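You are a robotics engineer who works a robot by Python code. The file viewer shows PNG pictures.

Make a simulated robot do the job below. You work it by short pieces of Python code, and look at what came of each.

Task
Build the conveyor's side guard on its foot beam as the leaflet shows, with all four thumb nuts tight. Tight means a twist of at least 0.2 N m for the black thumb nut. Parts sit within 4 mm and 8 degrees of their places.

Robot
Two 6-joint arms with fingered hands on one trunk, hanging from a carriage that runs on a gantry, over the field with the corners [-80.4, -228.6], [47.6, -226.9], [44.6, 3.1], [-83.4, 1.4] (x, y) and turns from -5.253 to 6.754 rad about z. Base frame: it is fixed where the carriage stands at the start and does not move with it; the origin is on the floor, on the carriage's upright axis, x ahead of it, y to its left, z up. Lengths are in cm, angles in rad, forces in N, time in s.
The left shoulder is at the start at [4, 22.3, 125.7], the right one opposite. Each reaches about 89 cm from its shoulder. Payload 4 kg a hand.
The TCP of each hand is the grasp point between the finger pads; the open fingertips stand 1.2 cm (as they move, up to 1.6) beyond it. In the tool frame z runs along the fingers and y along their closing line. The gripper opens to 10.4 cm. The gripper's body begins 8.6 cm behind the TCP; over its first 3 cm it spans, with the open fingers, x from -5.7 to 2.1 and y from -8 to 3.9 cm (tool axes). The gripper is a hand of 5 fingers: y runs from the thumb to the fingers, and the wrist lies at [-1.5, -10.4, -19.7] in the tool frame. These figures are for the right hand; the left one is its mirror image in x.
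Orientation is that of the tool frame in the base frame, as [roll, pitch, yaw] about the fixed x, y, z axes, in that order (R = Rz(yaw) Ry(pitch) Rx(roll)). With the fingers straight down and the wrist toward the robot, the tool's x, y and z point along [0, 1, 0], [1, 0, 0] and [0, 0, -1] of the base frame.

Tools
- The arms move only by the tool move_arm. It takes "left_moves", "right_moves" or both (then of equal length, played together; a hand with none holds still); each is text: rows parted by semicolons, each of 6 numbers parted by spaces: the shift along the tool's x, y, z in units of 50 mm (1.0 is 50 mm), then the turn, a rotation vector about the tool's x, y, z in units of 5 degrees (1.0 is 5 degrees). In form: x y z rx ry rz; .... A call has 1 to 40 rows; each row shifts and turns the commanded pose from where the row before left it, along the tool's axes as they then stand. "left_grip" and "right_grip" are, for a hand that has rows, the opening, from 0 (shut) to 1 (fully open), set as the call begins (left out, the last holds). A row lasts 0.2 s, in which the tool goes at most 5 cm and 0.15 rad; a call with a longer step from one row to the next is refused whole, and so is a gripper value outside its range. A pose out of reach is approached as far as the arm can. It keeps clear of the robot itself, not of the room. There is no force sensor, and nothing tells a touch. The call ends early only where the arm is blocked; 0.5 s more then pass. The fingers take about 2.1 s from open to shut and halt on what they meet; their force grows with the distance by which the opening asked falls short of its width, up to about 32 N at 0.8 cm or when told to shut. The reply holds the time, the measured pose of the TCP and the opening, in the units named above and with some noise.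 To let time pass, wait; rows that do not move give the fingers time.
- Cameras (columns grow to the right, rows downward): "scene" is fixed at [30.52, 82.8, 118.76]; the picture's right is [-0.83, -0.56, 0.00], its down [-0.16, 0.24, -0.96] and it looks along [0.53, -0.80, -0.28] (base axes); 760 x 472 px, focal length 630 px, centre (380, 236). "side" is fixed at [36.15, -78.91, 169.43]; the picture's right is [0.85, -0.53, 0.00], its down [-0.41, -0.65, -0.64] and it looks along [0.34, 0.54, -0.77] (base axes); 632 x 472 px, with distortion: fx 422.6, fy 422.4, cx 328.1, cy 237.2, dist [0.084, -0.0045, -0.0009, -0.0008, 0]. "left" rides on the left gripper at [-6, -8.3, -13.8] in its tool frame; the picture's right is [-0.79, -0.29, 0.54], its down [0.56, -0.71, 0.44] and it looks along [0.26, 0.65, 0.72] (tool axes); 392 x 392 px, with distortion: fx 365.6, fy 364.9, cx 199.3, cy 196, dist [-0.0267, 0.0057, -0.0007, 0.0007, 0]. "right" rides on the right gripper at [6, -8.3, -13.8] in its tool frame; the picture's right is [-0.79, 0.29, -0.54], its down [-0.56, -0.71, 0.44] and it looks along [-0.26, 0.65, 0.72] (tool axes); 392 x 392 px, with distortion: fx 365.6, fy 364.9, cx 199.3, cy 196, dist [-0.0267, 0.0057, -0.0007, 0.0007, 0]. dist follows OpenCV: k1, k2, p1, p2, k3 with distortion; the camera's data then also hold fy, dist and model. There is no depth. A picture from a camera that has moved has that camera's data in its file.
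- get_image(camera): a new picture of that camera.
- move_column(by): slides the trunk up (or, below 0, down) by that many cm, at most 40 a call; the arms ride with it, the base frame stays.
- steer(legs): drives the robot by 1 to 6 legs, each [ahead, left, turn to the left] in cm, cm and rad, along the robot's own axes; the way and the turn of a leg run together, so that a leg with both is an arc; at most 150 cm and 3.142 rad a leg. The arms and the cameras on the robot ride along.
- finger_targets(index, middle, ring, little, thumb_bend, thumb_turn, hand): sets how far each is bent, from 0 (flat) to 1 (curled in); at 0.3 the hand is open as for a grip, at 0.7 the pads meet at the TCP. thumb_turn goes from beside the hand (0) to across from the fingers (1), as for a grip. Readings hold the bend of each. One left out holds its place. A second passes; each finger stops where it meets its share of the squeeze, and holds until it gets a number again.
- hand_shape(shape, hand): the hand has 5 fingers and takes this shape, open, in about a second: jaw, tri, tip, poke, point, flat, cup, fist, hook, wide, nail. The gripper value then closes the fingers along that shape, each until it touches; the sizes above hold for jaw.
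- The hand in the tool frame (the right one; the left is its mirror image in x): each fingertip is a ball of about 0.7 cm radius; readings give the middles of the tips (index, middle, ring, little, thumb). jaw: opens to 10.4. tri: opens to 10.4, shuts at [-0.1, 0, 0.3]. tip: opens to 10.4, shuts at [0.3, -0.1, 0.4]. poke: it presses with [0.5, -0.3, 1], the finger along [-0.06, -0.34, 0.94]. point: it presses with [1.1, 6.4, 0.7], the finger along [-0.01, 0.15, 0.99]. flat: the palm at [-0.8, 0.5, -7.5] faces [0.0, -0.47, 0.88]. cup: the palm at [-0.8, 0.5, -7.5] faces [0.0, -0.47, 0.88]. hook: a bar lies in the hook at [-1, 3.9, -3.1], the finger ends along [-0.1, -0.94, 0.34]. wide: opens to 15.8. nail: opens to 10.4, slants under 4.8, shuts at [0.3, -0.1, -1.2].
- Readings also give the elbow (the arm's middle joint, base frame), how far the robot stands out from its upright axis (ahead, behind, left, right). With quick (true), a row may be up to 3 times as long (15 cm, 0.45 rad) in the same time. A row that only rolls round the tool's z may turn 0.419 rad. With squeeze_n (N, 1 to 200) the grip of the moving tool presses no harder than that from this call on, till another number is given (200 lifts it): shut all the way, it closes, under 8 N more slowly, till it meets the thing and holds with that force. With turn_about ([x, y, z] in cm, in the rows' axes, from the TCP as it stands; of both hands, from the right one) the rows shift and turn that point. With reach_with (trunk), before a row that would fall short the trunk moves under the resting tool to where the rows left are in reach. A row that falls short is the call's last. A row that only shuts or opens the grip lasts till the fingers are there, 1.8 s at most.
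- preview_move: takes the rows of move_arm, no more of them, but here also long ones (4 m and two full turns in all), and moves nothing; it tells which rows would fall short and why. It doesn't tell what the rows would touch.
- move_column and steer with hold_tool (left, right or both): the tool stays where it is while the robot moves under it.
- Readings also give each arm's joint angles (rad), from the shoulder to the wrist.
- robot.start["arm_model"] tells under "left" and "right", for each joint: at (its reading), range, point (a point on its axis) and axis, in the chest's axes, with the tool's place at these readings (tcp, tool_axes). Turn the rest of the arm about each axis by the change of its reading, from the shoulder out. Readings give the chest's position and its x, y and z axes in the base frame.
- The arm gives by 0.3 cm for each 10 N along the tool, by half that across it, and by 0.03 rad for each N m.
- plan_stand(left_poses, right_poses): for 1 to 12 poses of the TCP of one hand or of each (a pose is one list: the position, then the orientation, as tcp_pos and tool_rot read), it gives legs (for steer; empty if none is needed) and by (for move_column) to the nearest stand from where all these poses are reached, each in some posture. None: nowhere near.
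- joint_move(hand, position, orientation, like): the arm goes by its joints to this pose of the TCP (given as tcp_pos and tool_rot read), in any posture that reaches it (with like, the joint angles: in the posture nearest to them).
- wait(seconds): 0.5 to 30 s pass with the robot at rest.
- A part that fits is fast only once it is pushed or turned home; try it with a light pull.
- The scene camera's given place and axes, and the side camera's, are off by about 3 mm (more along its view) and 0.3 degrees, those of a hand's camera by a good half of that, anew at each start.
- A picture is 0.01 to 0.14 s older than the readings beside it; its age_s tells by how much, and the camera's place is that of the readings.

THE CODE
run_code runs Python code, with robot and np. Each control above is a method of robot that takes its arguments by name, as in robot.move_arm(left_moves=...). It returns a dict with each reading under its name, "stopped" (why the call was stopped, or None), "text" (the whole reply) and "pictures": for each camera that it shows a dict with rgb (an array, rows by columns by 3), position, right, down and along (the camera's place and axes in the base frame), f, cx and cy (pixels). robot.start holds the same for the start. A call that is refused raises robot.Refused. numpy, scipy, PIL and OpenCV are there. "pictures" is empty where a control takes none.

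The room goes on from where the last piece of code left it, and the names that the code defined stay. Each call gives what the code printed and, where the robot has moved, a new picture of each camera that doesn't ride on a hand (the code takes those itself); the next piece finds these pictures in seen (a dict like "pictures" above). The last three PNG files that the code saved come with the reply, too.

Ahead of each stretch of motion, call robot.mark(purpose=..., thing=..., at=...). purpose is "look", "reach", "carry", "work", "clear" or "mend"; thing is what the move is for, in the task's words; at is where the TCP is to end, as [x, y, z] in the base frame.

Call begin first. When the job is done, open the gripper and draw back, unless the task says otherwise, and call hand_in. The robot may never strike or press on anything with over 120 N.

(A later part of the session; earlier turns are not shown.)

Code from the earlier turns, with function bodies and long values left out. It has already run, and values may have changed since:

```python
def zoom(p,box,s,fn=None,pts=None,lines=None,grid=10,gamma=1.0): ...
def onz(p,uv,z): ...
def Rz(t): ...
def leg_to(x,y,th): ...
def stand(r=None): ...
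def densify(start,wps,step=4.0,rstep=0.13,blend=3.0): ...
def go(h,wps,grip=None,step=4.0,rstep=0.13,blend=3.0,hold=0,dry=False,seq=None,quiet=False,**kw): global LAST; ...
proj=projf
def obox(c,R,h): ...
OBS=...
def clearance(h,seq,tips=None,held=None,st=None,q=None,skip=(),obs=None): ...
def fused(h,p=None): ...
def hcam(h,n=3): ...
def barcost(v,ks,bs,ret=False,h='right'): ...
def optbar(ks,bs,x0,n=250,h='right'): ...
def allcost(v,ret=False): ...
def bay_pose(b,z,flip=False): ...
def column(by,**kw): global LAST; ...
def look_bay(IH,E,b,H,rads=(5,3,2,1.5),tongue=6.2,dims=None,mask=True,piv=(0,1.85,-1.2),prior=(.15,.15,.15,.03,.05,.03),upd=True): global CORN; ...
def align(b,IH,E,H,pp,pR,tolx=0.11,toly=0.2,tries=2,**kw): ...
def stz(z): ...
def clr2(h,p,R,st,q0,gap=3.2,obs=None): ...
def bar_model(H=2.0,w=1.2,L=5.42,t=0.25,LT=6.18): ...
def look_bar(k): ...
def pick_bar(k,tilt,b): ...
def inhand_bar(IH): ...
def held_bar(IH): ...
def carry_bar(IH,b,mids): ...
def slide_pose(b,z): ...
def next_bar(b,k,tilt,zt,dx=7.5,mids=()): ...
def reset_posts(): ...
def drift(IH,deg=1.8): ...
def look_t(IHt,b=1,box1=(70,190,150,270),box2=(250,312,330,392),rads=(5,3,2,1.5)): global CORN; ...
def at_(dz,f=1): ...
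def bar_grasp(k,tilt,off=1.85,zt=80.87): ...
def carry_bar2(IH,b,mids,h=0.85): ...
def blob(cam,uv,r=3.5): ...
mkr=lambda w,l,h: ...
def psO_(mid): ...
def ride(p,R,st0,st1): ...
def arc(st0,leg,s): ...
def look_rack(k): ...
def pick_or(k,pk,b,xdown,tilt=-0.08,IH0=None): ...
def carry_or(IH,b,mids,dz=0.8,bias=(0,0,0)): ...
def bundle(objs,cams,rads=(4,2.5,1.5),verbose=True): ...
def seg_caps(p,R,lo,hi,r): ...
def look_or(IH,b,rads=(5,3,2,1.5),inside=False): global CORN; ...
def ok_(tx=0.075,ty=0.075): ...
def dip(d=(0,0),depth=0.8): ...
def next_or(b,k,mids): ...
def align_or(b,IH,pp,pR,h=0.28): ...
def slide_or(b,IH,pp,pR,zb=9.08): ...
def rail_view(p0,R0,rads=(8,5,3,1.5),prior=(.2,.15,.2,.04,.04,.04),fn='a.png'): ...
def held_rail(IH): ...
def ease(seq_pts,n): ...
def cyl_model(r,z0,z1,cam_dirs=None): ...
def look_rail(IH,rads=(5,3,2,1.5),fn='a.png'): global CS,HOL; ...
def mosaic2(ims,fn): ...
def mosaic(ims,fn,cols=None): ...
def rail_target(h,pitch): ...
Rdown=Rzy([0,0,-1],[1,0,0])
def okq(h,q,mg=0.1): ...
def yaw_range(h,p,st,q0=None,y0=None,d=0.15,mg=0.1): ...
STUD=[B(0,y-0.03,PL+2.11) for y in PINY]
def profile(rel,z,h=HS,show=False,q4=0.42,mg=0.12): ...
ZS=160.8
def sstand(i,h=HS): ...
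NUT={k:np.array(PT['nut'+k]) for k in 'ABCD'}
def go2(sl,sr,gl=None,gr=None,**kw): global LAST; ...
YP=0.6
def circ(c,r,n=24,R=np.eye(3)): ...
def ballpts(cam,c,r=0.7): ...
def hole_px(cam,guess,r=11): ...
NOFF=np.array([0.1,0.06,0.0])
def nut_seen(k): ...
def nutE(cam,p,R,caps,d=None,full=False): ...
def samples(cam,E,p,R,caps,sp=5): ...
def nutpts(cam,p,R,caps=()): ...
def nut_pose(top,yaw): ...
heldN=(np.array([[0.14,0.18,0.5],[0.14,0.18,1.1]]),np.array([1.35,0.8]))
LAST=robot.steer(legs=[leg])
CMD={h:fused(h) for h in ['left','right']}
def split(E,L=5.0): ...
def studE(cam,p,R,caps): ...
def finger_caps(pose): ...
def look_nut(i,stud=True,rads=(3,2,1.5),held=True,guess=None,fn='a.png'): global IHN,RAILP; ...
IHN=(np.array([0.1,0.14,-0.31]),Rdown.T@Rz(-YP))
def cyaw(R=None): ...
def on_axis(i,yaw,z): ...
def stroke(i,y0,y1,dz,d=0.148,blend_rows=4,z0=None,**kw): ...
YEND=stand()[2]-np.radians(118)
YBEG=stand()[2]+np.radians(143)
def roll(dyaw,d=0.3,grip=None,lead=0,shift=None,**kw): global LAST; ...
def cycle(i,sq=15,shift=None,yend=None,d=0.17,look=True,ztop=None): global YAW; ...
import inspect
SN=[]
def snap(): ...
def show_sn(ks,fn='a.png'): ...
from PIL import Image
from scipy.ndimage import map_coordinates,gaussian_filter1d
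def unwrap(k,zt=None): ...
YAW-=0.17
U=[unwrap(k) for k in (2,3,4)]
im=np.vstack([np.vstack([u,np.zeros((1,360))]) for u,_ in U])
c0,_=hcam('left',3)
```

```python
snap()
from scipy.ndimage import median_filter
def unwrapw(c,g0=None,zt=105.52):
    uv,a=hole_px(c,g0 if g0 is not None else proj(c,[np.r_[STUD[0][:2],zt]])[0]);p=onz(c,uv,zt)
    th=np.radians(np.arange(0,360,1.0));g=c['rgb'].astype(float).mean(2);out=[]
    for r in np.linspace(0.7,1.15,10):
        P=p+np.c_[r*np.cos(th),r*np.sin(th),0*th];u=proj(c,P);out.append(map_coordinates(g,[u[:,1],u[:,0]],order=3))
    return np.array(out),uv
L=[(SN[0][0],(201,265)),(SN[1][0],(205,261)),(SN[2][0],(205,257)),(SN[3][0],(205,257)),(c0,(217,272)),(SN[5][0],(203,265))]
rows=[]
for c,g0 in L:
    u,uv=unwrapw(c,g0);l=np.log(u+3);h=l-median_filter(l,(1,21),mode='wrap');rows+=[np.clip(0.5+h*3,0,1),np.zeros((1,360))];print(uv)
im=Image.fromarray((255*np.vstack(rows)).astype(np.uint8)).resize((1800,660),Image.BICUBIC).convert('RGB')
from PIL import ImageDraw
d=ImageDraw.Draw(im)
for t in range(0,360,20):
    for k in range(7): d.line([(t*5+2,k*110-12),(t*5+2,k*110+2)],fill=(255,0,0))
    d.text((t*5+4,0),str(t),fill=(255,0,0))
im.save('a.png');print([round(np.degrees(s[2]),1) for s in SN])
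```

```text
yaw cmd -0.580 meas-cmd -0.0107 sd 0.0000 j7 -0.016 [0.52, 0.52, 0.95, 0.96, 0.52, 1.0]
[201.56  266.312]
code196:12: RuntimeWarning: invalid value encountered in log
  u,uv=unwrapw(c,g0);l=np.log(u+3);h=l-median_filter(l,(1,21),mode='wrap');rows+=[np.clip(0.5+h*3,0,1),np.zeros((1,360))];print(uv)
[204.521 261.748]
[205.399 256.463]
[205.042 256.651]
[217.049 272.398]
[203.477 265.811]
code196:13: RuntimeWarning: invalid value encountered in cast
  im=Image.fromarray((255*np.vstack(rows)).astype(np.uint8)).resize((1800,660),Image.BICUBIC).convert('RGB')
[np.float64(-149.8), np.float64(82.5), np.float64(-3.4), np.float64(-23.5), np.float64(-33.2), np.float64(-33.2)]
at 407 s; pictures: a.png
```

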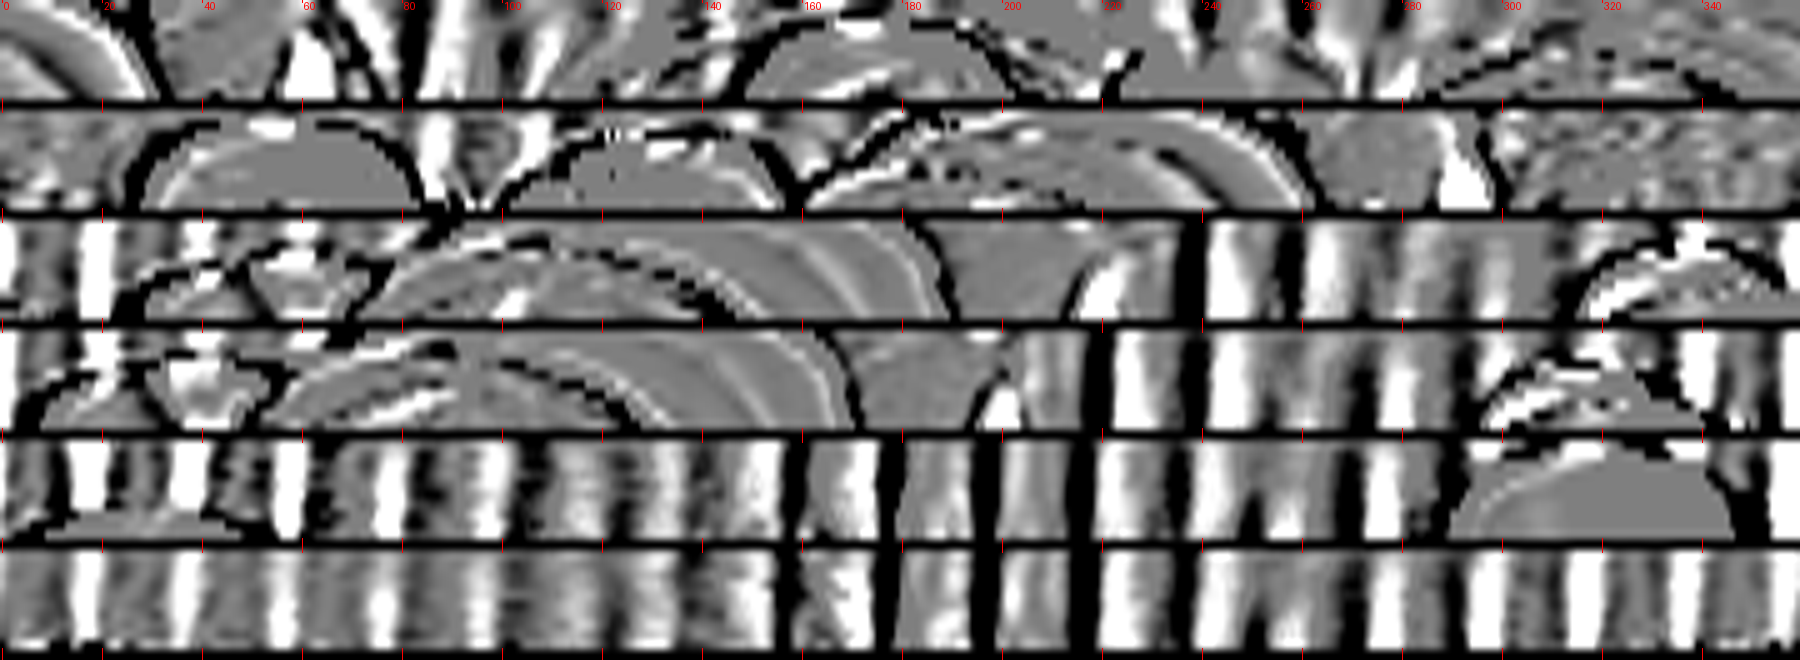

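```python
def phase(c,i,zt=105.52,g0=None):
    uv,a=hole_px(c,g0 if g0 is not None else proj(c,[np.r_[STUD[i][:2],zt]])[0]);p=onz(c,uv,zt)
    th=np.radians(np.arange(0,360,1.0));g=c['rgb'].astype(float).mean(2);out=[]
    for r in np.linspace(0.7,1.15,10):
        P=p+np.c_[r*np.cos(th),r*np.sin(th),0*th];u=proj(c,P);out.append(map_coordinates(g,[u[:,1],u[:,0]],order=3))
    l=np.log(np.clip(out,0,None)+3);h=l-median_filter(l,(1,21),mode='wrap');return np.clip(0.5+h*3,0,1)
def show_phase(cs,i,fn='a.png'):
    rows=[]
    for c in cs: rows+=[phase(c,i),np.zeros((1,360))]
    im=Image.fromarray((255*np.vstack(rows)).astype(np.uint8)).resize((1800,110*len(cs)),Image.BICUBIC).convert('RGB');d=ImageDraw.Draw(im)
    for t in range(0,360,20):
        for k in range(len(cs)+1): d.line([(t*5+2,k*110-12),(t*5+2,k*110+2)],fill=(255,0,0))
        d.text((t*5+4,0),str(t),fill=(255,0,0))
    im.save(fn)
robot.mark(purpose='mend',thing='thumb nut',at=[82.55,4.6,105.4])
roll(-0.17,d=0.12,grip=0.0,lead=3,squeeze_n=26);YAW-=0.17;snap()
roll(-0.35,d=0.12);YAW-=0.35;snap()
show_phase([SN[k][0] for k in (5,6,7)],0)
```

```text
roll -10 None dt 3.7 err [ 0.11 -0.    0.05] [-0.005 -0.004 -0.008] gap 1.35 [[-0.63, 1.51, 0.54], [1.03, 1.25, 0.48], [-0.18, -1.73, 0.33]]
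yaw cmd -0.750 meas-cmd -0.0067 sd 0.0000 j7 -0.22 [0.64, 0.66, 1.0, 1.0, 0.62, 1.0]
roll -20 None dt 1.2 err [0.18 0.08 0.01] [-0.001 -0.     0.004] gap 1.39 [[-0.63, 1.51, 0.54], [1.08, 1.11, 0.37], [-0.61, -1.6, 0.28]]
yaw cmd -1.100 meas-cmd 0.0048 sd 0.0000 j7 -0.634 [0.63, 0.68, 1.0, 1.0, 0.62, 0.97]
at 412 s; pictures: scene, side, a.png
```

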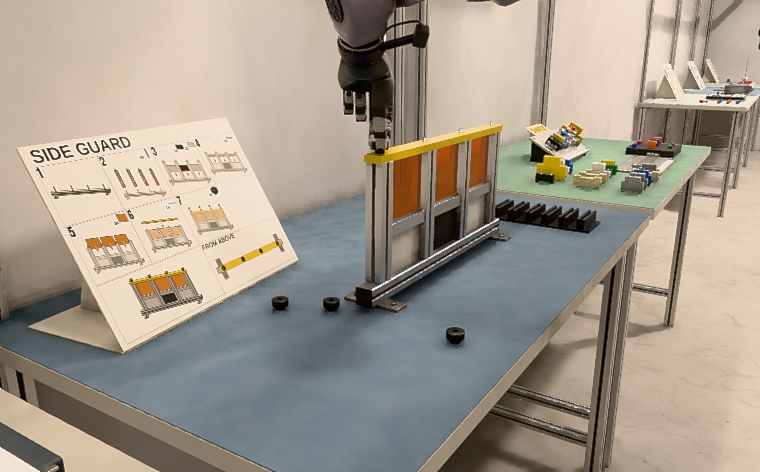

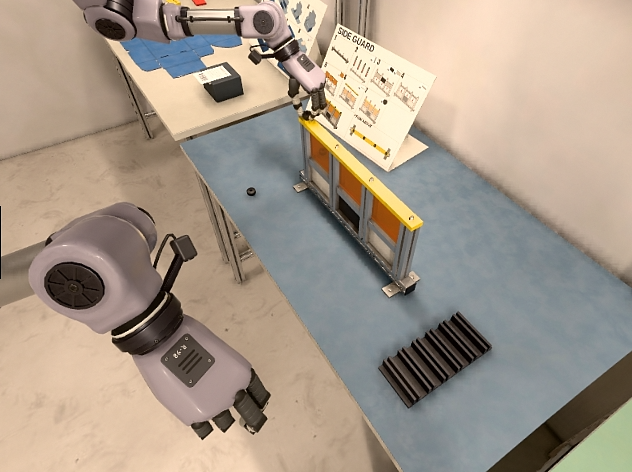

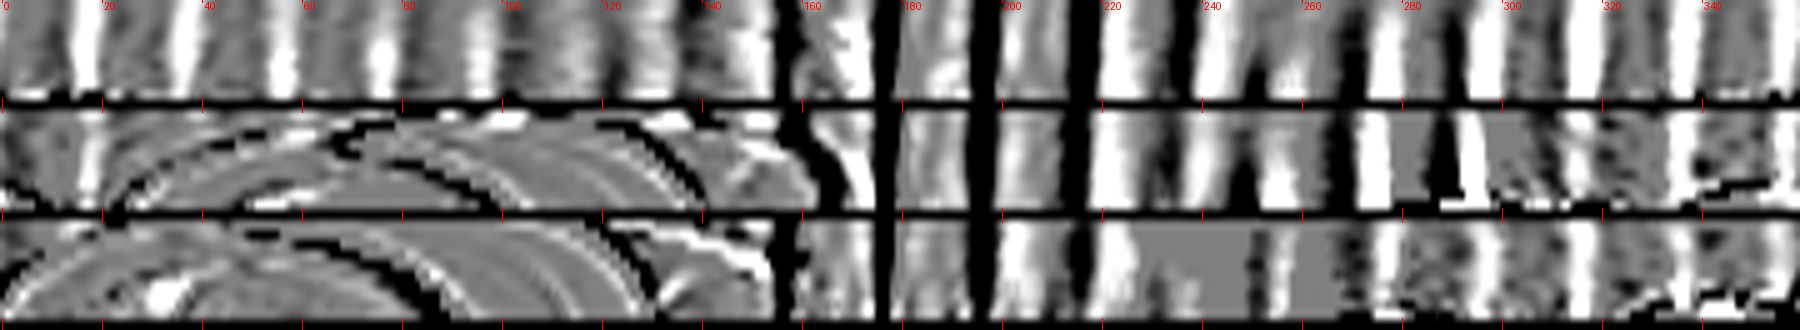

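```python
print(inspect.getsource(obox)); print(list(OBS)); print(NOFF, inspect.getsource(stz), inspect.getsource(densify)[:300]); print(OBS.get('S0'),OBS.get('nB'))
print(stand())
```

```text
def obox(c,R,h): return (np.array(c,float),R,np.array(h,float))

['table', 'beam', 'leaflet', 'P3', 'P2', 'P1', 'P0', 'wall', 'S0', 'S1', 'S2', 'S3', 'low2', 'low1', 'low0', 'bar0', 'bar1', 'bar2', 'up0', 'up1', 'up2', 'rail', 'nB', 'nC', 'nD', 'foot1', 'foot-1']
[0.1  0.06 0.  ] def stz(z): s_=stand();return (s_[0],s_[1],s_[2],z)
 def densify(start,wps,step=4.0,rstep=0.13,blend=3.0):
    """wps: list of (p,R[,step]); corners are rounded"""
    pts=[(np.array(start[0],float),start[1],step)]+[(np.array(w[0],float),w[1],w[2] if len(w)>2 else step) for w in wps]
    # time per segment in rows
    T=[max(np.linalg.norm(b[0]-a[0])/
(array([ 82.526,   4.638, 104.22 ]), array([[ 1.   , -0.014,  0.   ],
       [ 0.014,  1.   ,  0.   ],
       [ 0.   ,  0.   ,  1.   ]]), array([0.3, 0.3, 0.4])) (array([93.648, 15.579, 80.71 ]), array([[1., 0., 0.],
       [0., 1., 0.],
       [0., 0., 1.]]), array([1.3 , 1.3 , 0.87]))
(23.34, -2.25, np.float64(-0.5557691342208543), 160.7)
at 412 s; pictures: none, as the robot has not moved
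```

```python
OBS['N0']=obox([82.53,4.62,104.67],np.eye(3),[1.3,1.3,0.87])
tips_open=[[-0.8,2.85,0.41],[1.05,2.85,0.4],[2.62,-0.73,-5.6],[4.19,-1.06,-6.24],[-0.03,-2.9,0.31]]
def pickpose(k,yaw,dz=0,pn=None):
    R=Rz(yaw)@Rdown;p=(NUT[k] if pn is None else pn)-R@NOFF;return np.r_[p[:2],81.6+dz],R
def dry_fetch(k,yaw,zt,st0,start,q,hi=27,nxt=None):
    p0,R0=start
    seq=densify(start,[(p0+[0,0,3.0],R0,2.0),pickpose(k,yaw,hi)],4.0,0.13,2.0)
    r=clearance('left',seq,tips=tips_open,st=st0,q=q,skip=[]);out=['out m %.2f'%r[0],min(r[2][2:]) if len(r[2])>2 else r[2]];q=r[3]
    if r[0]<0: return out
    cl=[];by=zt-st0[3]
    for f in np.linspace(0,1,8):
        r=clearance('left',[pickpose(k,yaw,hi+by*f)],tips=tips_open,st=st0[:3]+(st0[3]+by*f,),q=q);cl+=r[2]
    out+=['col',min(cl)]
    st=st0[:3]+(zt,)
    seq=[pickpose(k,yaw,z) for z in np.linspace(hi+by,0,6)]
    r=clearance('left',seq,tips=tips_open,st=st,q=q,skip=['table','n'+k]);out+=['down m %.2f'%r[0],min(r[2]),r[3].round(2)]
    return out
for yaw in (-0.4,-0.6,-0.8,-1.0):
    for zt in (141.7,144):
        print(yaw,zt,dry_fetch('B',yaw,zt,stand(),CMD['left'],np.array(LAST['left_joint angles'])))
```

```text
-0.4 141.7 ['out m 0.72', (2.82, 'N0', 2), 'col', (4.62, 'rail', 0), 'down m 0.52', (3.32, 'rail', 5), array([ 0.21,  0.47,  0.  ,  1.05,  0.55, -0.67, -0.12])]
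-0.4 144 ['out m 0.72', (2.82, 'N0', 2), 'col', (5.15, 'rail', 0), 'down m 0.45', (3.19, 'rail', 5), array([ 0.26,  0.44,  0.  ,  0.92,  0.58, -0.6 , -0.2 ])]
-0.6 141.7 ['out m 0.73', (3.07, 'N0', 2), 'col', (6.81, 'nB', 0), 'down m 0.57', (4.29, 'nC', 5), array([ 0.24,  0.51,  0.  ,  1.01,  0.8 , -0.72, -0.48])]
-0.6 144 ['out m 0.73', (3.07, 'N0', 2), 'col', (7.21, 'rail', 0), 'down m 0.51', (4.29, 'nC', 5), array([ 0.3 ,  0.49,  0.  ,  0.86,  0.85, -0.66, -0.59])]
-0.8 141.7 ['out m 0.79', (2.94, 'N0', 2), 'col', (6.79, 'nB', 0), 'down m 0.66', (4.93, 'nC', 5), array([ 0.31,  0.54,  0.  ,  0.91,  1.01, -0.81, -0.82])]
-0.8 144 ['out m 0.79', (2.94, 'N0', 2), 'col', (9.07, 'nB', 0), 'down m 0.57', (4.93, 'nC', 5), array([ 0.4 ,  0.52,  0.  ,  0.72,  1.06, -0.76, -0.97])]
-1.0 141.7 ['out m 0.78', (2.82, 'N0', 2), 'col', (6.8, 'nB', 0), 'down m 0.57', (5.5, 'nC', 5), array([ 0.44,  0.56,  0.  ,  0.72,  1.15, -0.92, -1.17])]
-1.0 144 ['out m 0.78', (2.82, 'N0', 2), 'col', (9.08, 'nB', 0), 'down m -0.40', (-9, 'reach', 5), array([ 0.57,  0.53,  0.  ,  0.44,  1.2 , -0.87, -1.37])]
at 412 s; pictures: none, as the robot has not moved
```

```python
def goto_nut(k,yaw,zt,hi):
    p0,R0=CMD['left']
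    seq=[CMD['left']]*3+densify(CMD['left'],[(p0+[0,0,3.0],R0,2.0),pickpose(k,yaw,hi)],4.0,0.13,2.0)
    r=clearance('left',seq[4:],tips=tips_open);print(r[0],min(r[2]))
    robot.mark(purpose='reach',thing='thumb nut',at=[float(v) for v in pickpose(k,yaw)[0]])
    go('left',None,seq=seq,grip=0.40)
    column(zt-LAST['chest position'][2])
    pn,c,pose=nut_seen(k)
    u=proj(c,[pn])[0].astype(int);zoom(c,(u[0]-60,u[1]-50,u[0]+60,u[1]+50),7,'a.png',pts=nutpts(c,pn,np.eye(3)),gamma=.7)
    return pn
YK=-0.7
pn=goto_nut('B',YK,143.0,25.2)
print(CMD['left'][0],fused('left')[0])
```

```text
0.7234292438845596 (1.57, 'N0', 0)
check left rows 9 margin 0.84 err 0.00 maxdq 0.12 elbow z 129 qend [ 0.17  0.61  0.    1.26  0.86 -0.87 -0.43]
left t 414.9 at [ 93.42  15.56 106.7 ] err [-0.12  0.01 -0.1 ] rot err [-0.004  0.001 -0.01 ] gap 4.26 bend [0.54, 0.54, 0.95, 0.96, 0.54, 1.0] chest z 160.7
column 160.7 -> 143.11 None []
  right err [-0.   -0.02 -0.07]
nut B [93.633 15.663 81.58 ] was [93.648 15.579 81.58 ] px [268.276 303.434] 143.72090729783037
[93.538 15.541 89.21 ] [93.436 15.541 89.127]
at 418 s; pictures: scene, side, a.png
```

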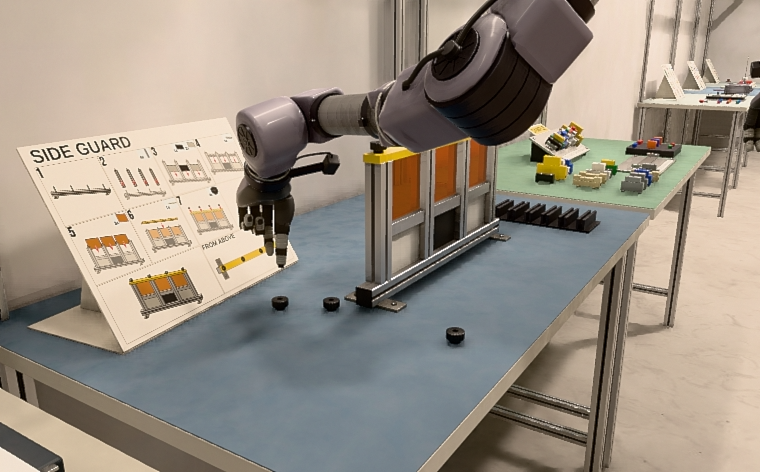

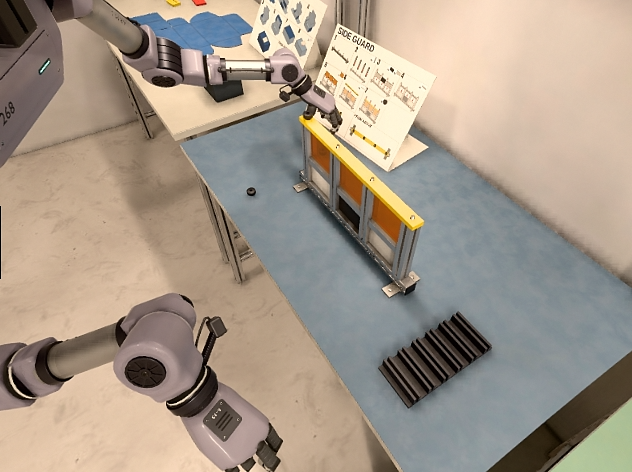

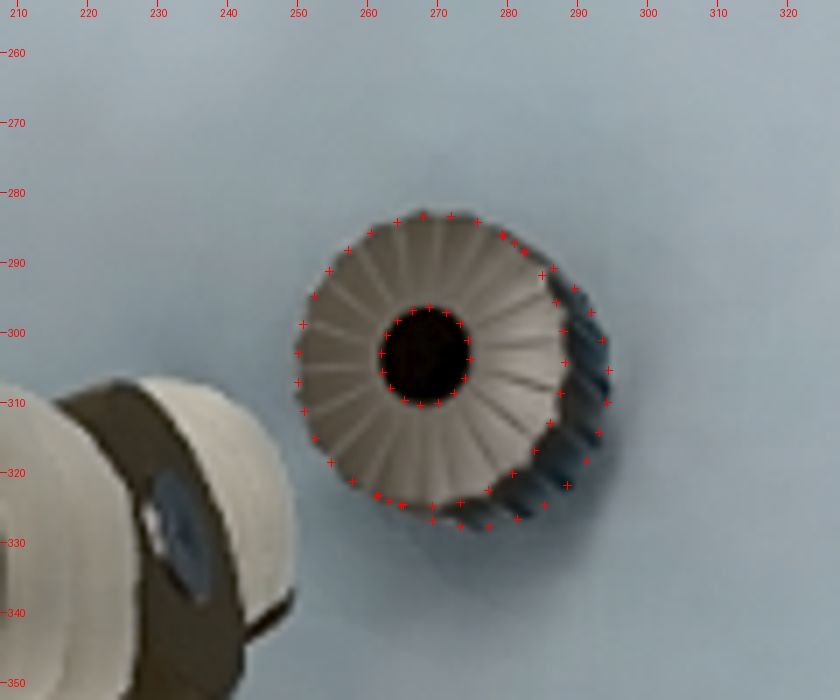

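```python
def take_nut(k,yaw,pn,lift=4.0):
    pn=0.6*pn+0.4*NUT[k];e=(fused('left')[0]-CMD['left'][0])*0.5
    p,R=pickpose(k,yaw,0,pn);p=p-e
    seq=densify(CMD['left'],[(p+[0,0,1.5],R,3.0),(p,R,1.0)],3.0,0.13,1.0)
    r=clearance('left',seq,tips=tips_open,skip=['table','n'+k]);print(r[0],min(r[2]))
    go('left',None,seq=seq,quiet=True)
    go('left',None,grip=0.0,hold=4,squeeze_n=15,quiet=True);print(LAST['left_fingertips'])
    return p,R
p,R=take_nut('B',YK,pn)
c,pose=hcam('left',3);zoom(c,(160,215,290,330),7,'a.png',gamma=.7)
uv,a=hole_px(c,(205,262));q=onz(c,uv,81.58);print(uv,q,pose[1].T@(q-pose[0]))
```

```text
0.5782913111235215 (4.7, 'nC', 3)
left t 419.5 at [93.47 15.51 81.48] err [-0.11 -0.08 -0.16] rot err [-0.002 -0.002 -0.013] gap 4.26 bend [0.54, 0.54, 0.95, 0.96, 0.54, 1.0] chest z 143.1
left t 421.6 at [93.46 15.53 81.47] err [-0.12 -0.06 -0.17] rot err [-0.001 -0.002 -0.013] gap 2.12 bend [0.63, 0.63, 0.99, 1.0, 0.62, 1.0] chest z 143.1
[[-0.68, 1.71, 0.33], [1.07, 1.64, 0.3], [2.62, -0.65, -6.19], [4.22, -1.01, -6.63], [0.04, -1.73, 0.16]]
[201.411 263.482] [93.815 15.492 81.58 ] [ 0.164  0.26  -0.111]
at 422 s; pictures: scene, side, a.png
```

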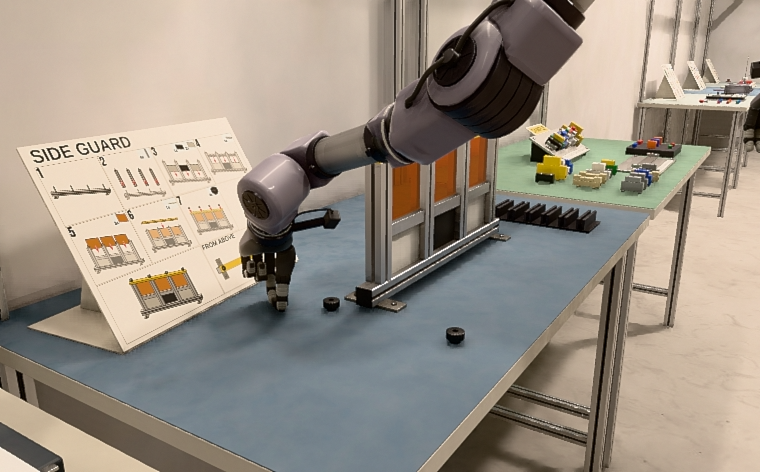

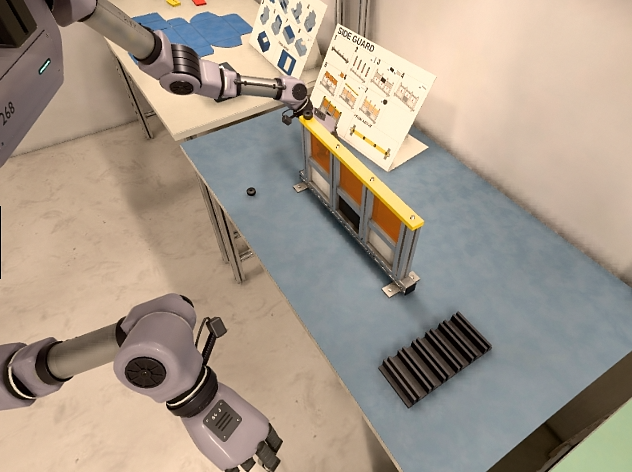

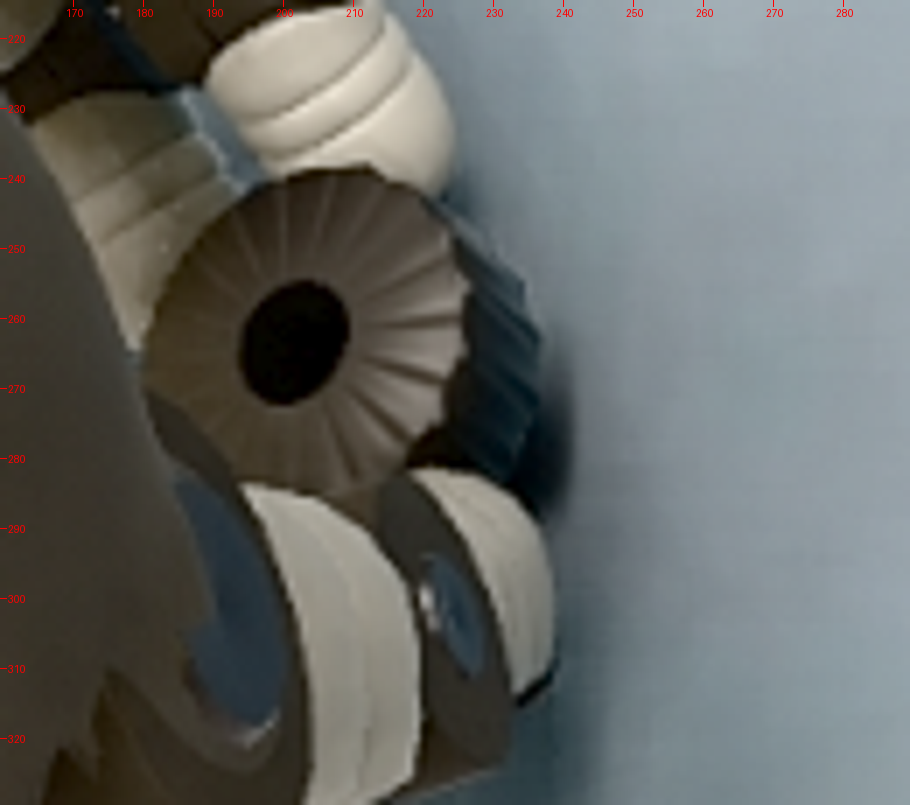

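```python
def carry_nut(k,i,lift=11.0):
    global LAST,CMD,YEND,YBEG,IHN
    OBS.pop('n'+k,None)
    p,R=CMD['left'];hov=nut_pose(STUD[i]+[0,0,1.73+3.2],YP)
    robot.mark(purpose='carry',thing='thumb nut',at=[float(v) for v in hov[0]-[0,0,3.8]])
    seq=densify(CMD['left'],[(p+[0,0,1.0],R,1.0),(p+[0,0,lift],R,3.5)],3.5,0.13,1.0)
    r=clearance('left',seq,held=heldN,skip=['table']);print('lift',r[0],min(r[2]))
    if r[0]<0.05 or min(r[2])[0]<0.8: raise Exception('lift')
    go('left',None,seq=seq,quiet=True)
    column(ZS-LAST['chest position'][2])
    # the steer, checked in the model
    s0=stand();s1=sstand(i);p,R=CMD['left'];cl=[]
    for f in np.linspace(0,1,8):
        s=tuple(np.array(s0)*(1-f)+np.array(s1)*f);A=Rz(s[2]-s0[2])
        pp=np.r_[s[0],s[1],0]+A@(p-np.r_[s0[0],s0[1],0]);cl+=clearance('left',[(pp,A@R)],held=heldN,st=s)[2]
    print('steer',min(cl))
    if min(cl)[0]<1.0: raise Exception('steer')
    LAST=robot.steer(legs=[leg_to(*s1[:3])]);print(LAST['stopped'],LAST['robot x, y, heading'],s1)
    CMD={h:fused(h) for h in ['left','right']}
    YEND=stand()[2]-np.radians(118);YBEG=stand()[2]+np.radians(143)
    seq=densify(CMD['left'],[hov],3.0,0.13,1.0)
    r=clearance('left',seq,held=heldN);print('to hover',r[0],min(r[2]))
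    if r[0]<0.05 or min(r[2])[0]<1.0: raise Exception('hover')
    go('left',None,seq=seq,quiet=True);print(LAST['left_fingertips'])
    IHN=(np.array([0.1,0.14,-0.31]),Rdown.T@Rz(-YP))
carry_nut('B',1)
o=look_nut(1,rads=(5,3,2,1.5))
```

```text
lift 0.6023681704824536 (4.88, 'nC', 0)
left t 422.9 at [93.58 15.43 92.57] err [-0.   -0.16 -0.07] rot err [-0.     0.001 -0.01 ] gap 2.05 bend [0.64, 0.63, 1.0, 1.0, 0.63, 1.0] chest z 143.1
column 143.1 -> 160.64 None []
  right err [-0.05  0.02  0.1 ]
steer (9.12, 'N0', 0)
None [23.53, -12.92, -0.596] (23.32871436177514, -12.947286403048796, -0.6, 160.8)
to hover 0.34444736345437477 (3.03, 'S1', 10)
left t 429.6 at [ 82.68  -9.67 109.62] err [-0.   -0.15  0.07] rot err [-0.    -0.003 -0.002] gap 1.9 bend [0.63, 0.64, 1.0, 1.0, 0.63, 1.0] chest z 160.77
[[-0.66, 1.58, 0.42], [0.97, 1.58, 0.31], [2.71, -0.39, -6.39], [4.32, -0.72, -7.09], [-0.02, -1.63, 0.28]]
bundle [(0, 'rail', 86, 0.16), (0, 'nut', 44, 0.24), (0, 'stud', 13, 0.37), (1, 'rail', 69, 0.31), (1, 'nut', 12, 0.07), (1, 'stud', 6, 0.13), (2, 'rail', 76, 0.17)]
 cam shifts [[0.05, 0.05, -0.21], [0.02, 0.01, 0.05], [-0.02, 0.02, -0.01]]
nut top [ 82.727  -9.451 109.696] tilt [0.3 1.3] | bottom rel stud tip [-0.08 -0.08  3.4 ] | over rail 4.2
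stud [ 82.771  -9.361 104.621] [ 0.04 -0.    0.  ] rail moved [-0.03 -0.03 -0.  ] nut in tool (raw pose) [ 0.07  0.15 -0.12] (registered) [ 0.06  0.08 -0.34]
at 430 s; pictures: scene, side, a.png
```

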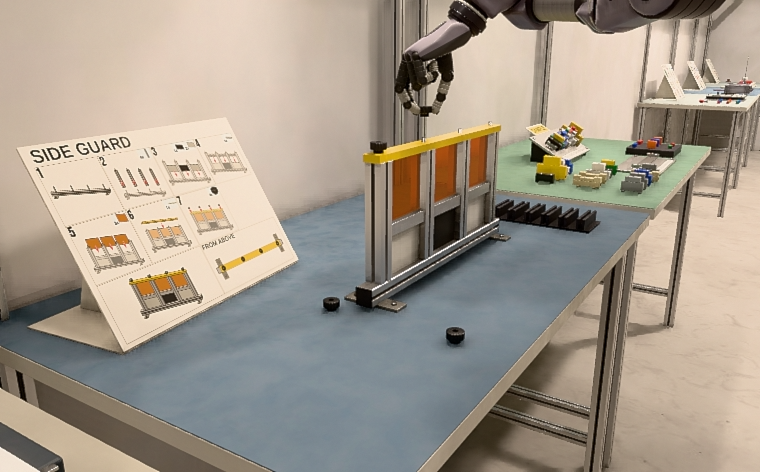

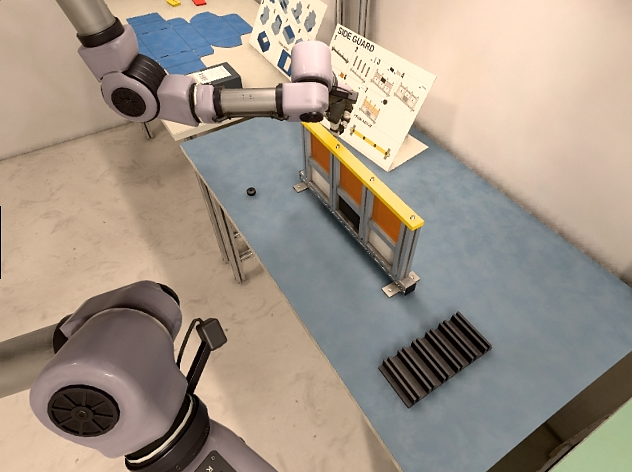

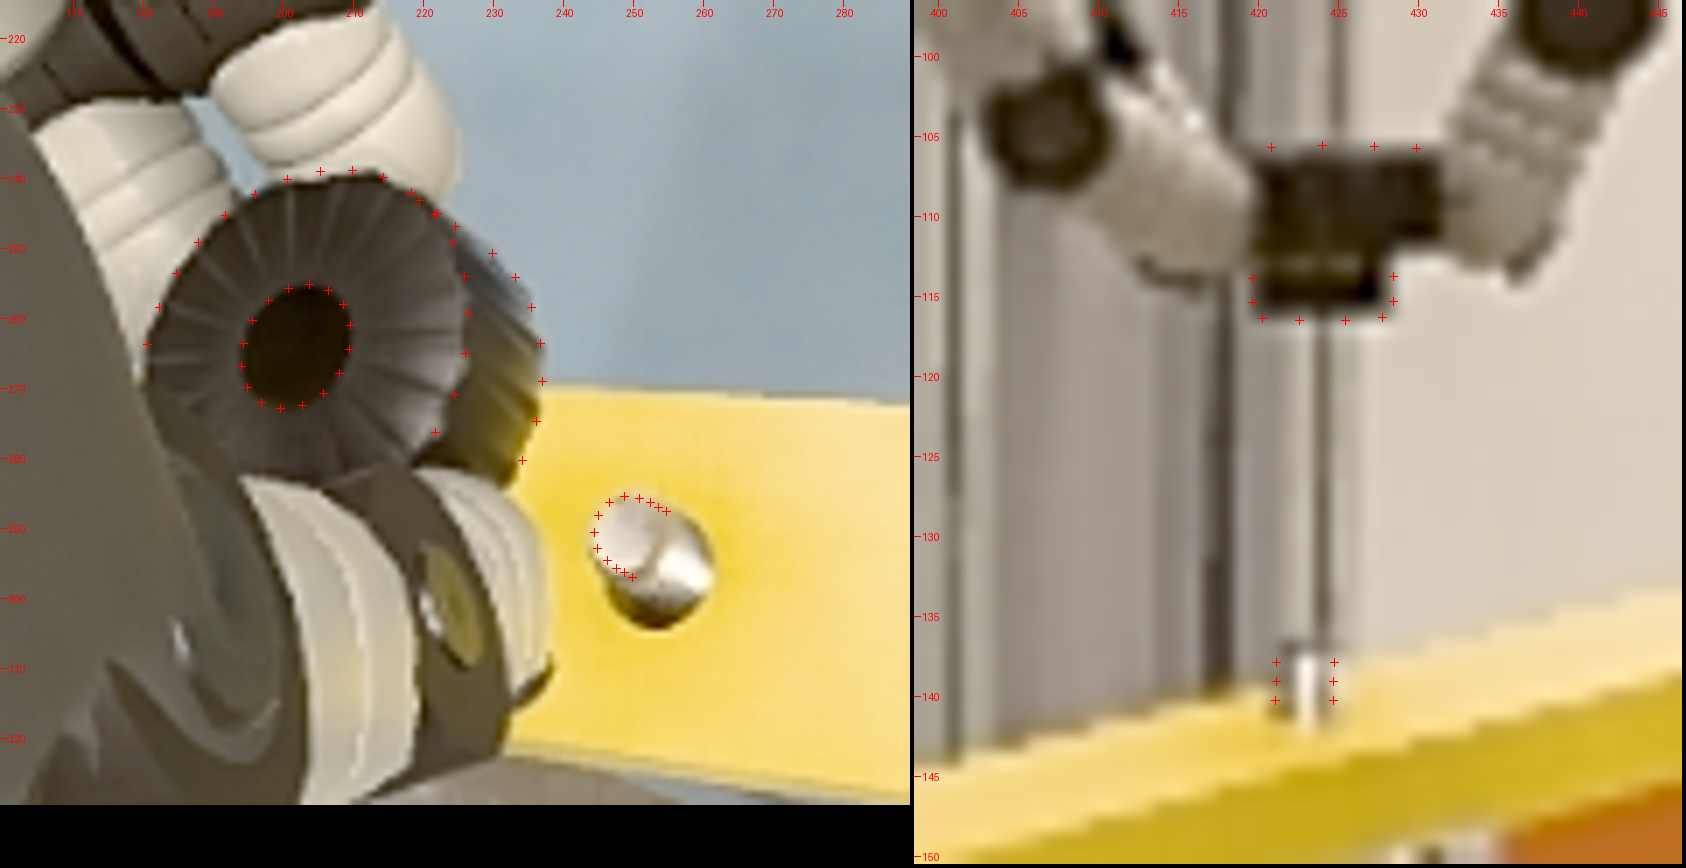

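```python
STUD[1]=np.r_[o['stud'][:2],104.61]
d=STUD[1]+[0,0,0.3]-o['bot'];d[:2]=STUD[1][:2]-0.5*(o['bot']+o['nut'])[:2];print(d)
p,R=CMD['left'];go('left',[(p+d,R,1.5)],step=1.5,quiet=True)
o=look_nut(1,stud=False)
```

```text
[ 0.063  0.085 -3.106]
left t 430.6 at [ 82.69  -9.55 106.48] err [-0.06 -0.11  0.04] rot err [ 0.001 -0.001 -0.005] gap 1.9 bend [0.63, 0.64, 1.0, 1.0, 0.63, 1.0] chest z 160.77
bundle [(0, 'rail', 88, 0.17), (0, 'nut', 44, 0.26), (1, 'rail', 69, 0.29), (1, 'nut', 11, 0.18), (2, 'rail', 68, 0.17)]
 cam shifts [[0.08, 0.01, -0.21], [0.03, 0.01, 0.05], [-0.01, 0.01, -0.01]]
nut top [ 82.813  -9.421 106.573] tilt [0.3 1.9] | bottom rel stud tip [-0.01 -0.05  0.28] | over rail 1.08
stud [ 82.771  -9.361 104.61 ] [0. 0. 0.] rail moved [-0.02 -0.03 -0.  ] nut in tool (raw pose) [ 0.03  0.17 -0.12] (registered) [ 0.06  0.1  -0.32]
at 431 s; pictures: scene, side, a.png
```

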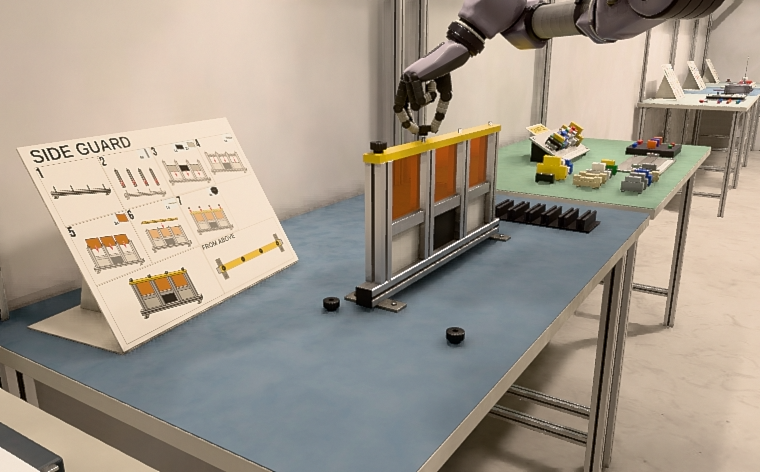

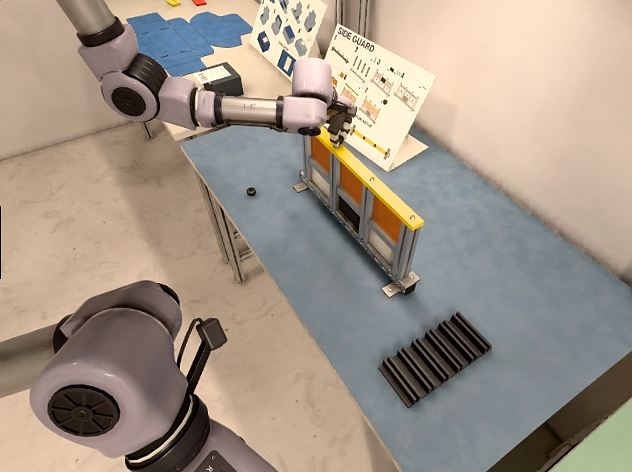

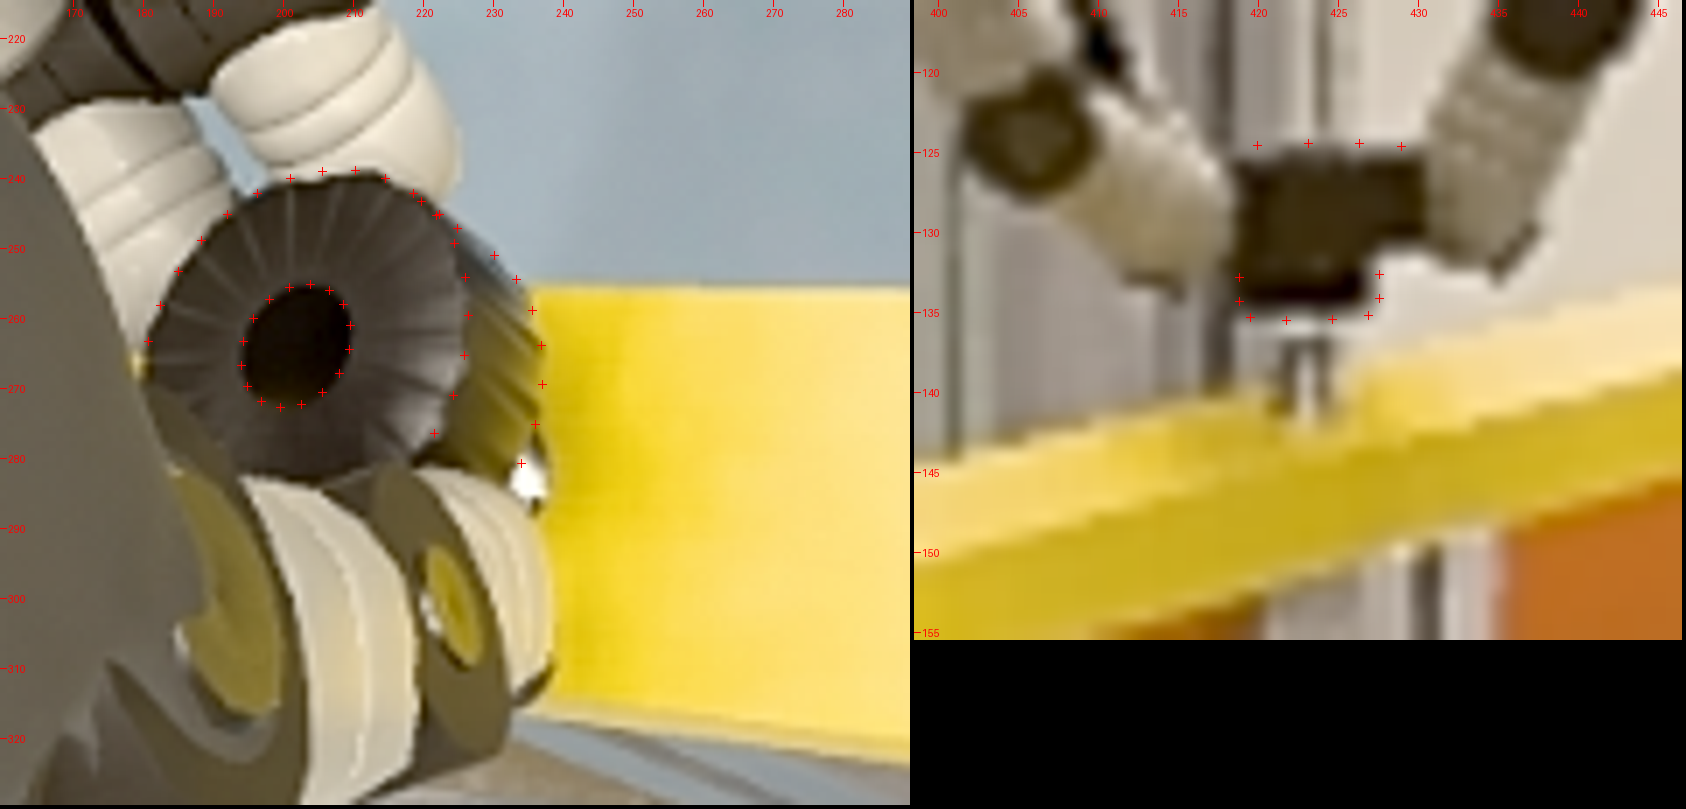

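```python
def set_on(i,o):
    d=STUD[i]+[0,0,-0.45]-o['bot'];d[:2]=STUD[i][:2]-0.5*(o['bot']+o['nut'])[:2];print(d)
    p,R=CMD['left'];go('left',[(p+d,R,0.4)],step=0.4,quiet=True)
    return look_nut(i,stud=False)
o=set_on(1,o)
if (o['bot']-STUD[1])[2]<-0.12:
    robot.mark(purpose='work',thing='thumb nut',at=[82.77,-9.36,105.4])
    YAW=cyaw();stroke(1,YAW,YEND,-0.15);YAW=YEND;print(LAST['left_fingertips'])
    o=look_nut(1,stud=False,fn='b.png')
```

```text
[-0.015  0.055 -0.734]
left t 431.4 at [ 82.79  -9.56 105.87] err [ 0.06 -0.17  0.16] rot err [ 0.001 -0.002 -0.004] gap 1.85 bend [0.64, 0.64, 1.0, 1.0, 0.63, 1.0] chest z 160.62
bundle [(0, 'rail', 91, 0.18), (0, 'nut', 43, 0.22), (1, 'rail', 66, 0.26), (1, 'nut', 12, 0.11), (2, 'rail', 66, 0.16)]
 cam shifts [[0.02, 0.03, -0.17], [0.01, -0.0, 0.05], [-0.03, 0.02, -0.02]]
nut top [ 82.788  -9.408 106.046] tilt [-0.6  0.1] | bottom rel stud tip [ 0.02 -0.07 -0.24] | over rail 0.55
stud [ 82.771  -9.361 104.61 ] [0. 0. 0.] rail moved [ 0.03 -0.02  0.  ] nut in tool (raw pose) [ 0.07  0.05 -0.22] (registered) [ 0.05  0.02 -0.39]
margin 0.16 (1.85, 'up0', 5)
left t 436.3 at [ 82.86  -9.23 105.56] err [ 0.06 -0.01  0.  ] rot err [-0.002 -0.     0.003] gap 1.86 bend [0.64, 0.64, 1.0, 1.0, 0.63, 1.0] chest z 160.62
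[[-0.66, 1.58, 0.42], [0.97, 1.58, 0.31], [2.71, -0.39, -6.39], [4.32, -0.72, -7.09], [-0.03, -1.76, 0.36]]
bundle [(0, 'rail', 93, 0.26), (0, 'nut', 42, 0.32), (1, 'rail', 67, 0.28), (1, 'nut', 13, 0.1), (2, 'rail', 82, 0.15)]
 cam shifts [[-0.06, 0.02, -0.07], [0.01, -0.0, 0.05], [-0.05, 0.02, -0.01]]
nut top [ 82.774  -9.353 105.926] tilt [0.8 0. ] | bottom rel stud tip [ 0.    0.03 -0.36] | over rail 0.43
stud [ 82.771  -9.361 104.61 ] [0. 0. 0.] rail moved [ 0.05 -0.02  0.  ] nut in tool (raw pose) [ 0.06  0.12 -0.34] (registered) [ 0.11  0.07 -0.41]
at 436 s; pictures: scene, side, a.png, b.png
```

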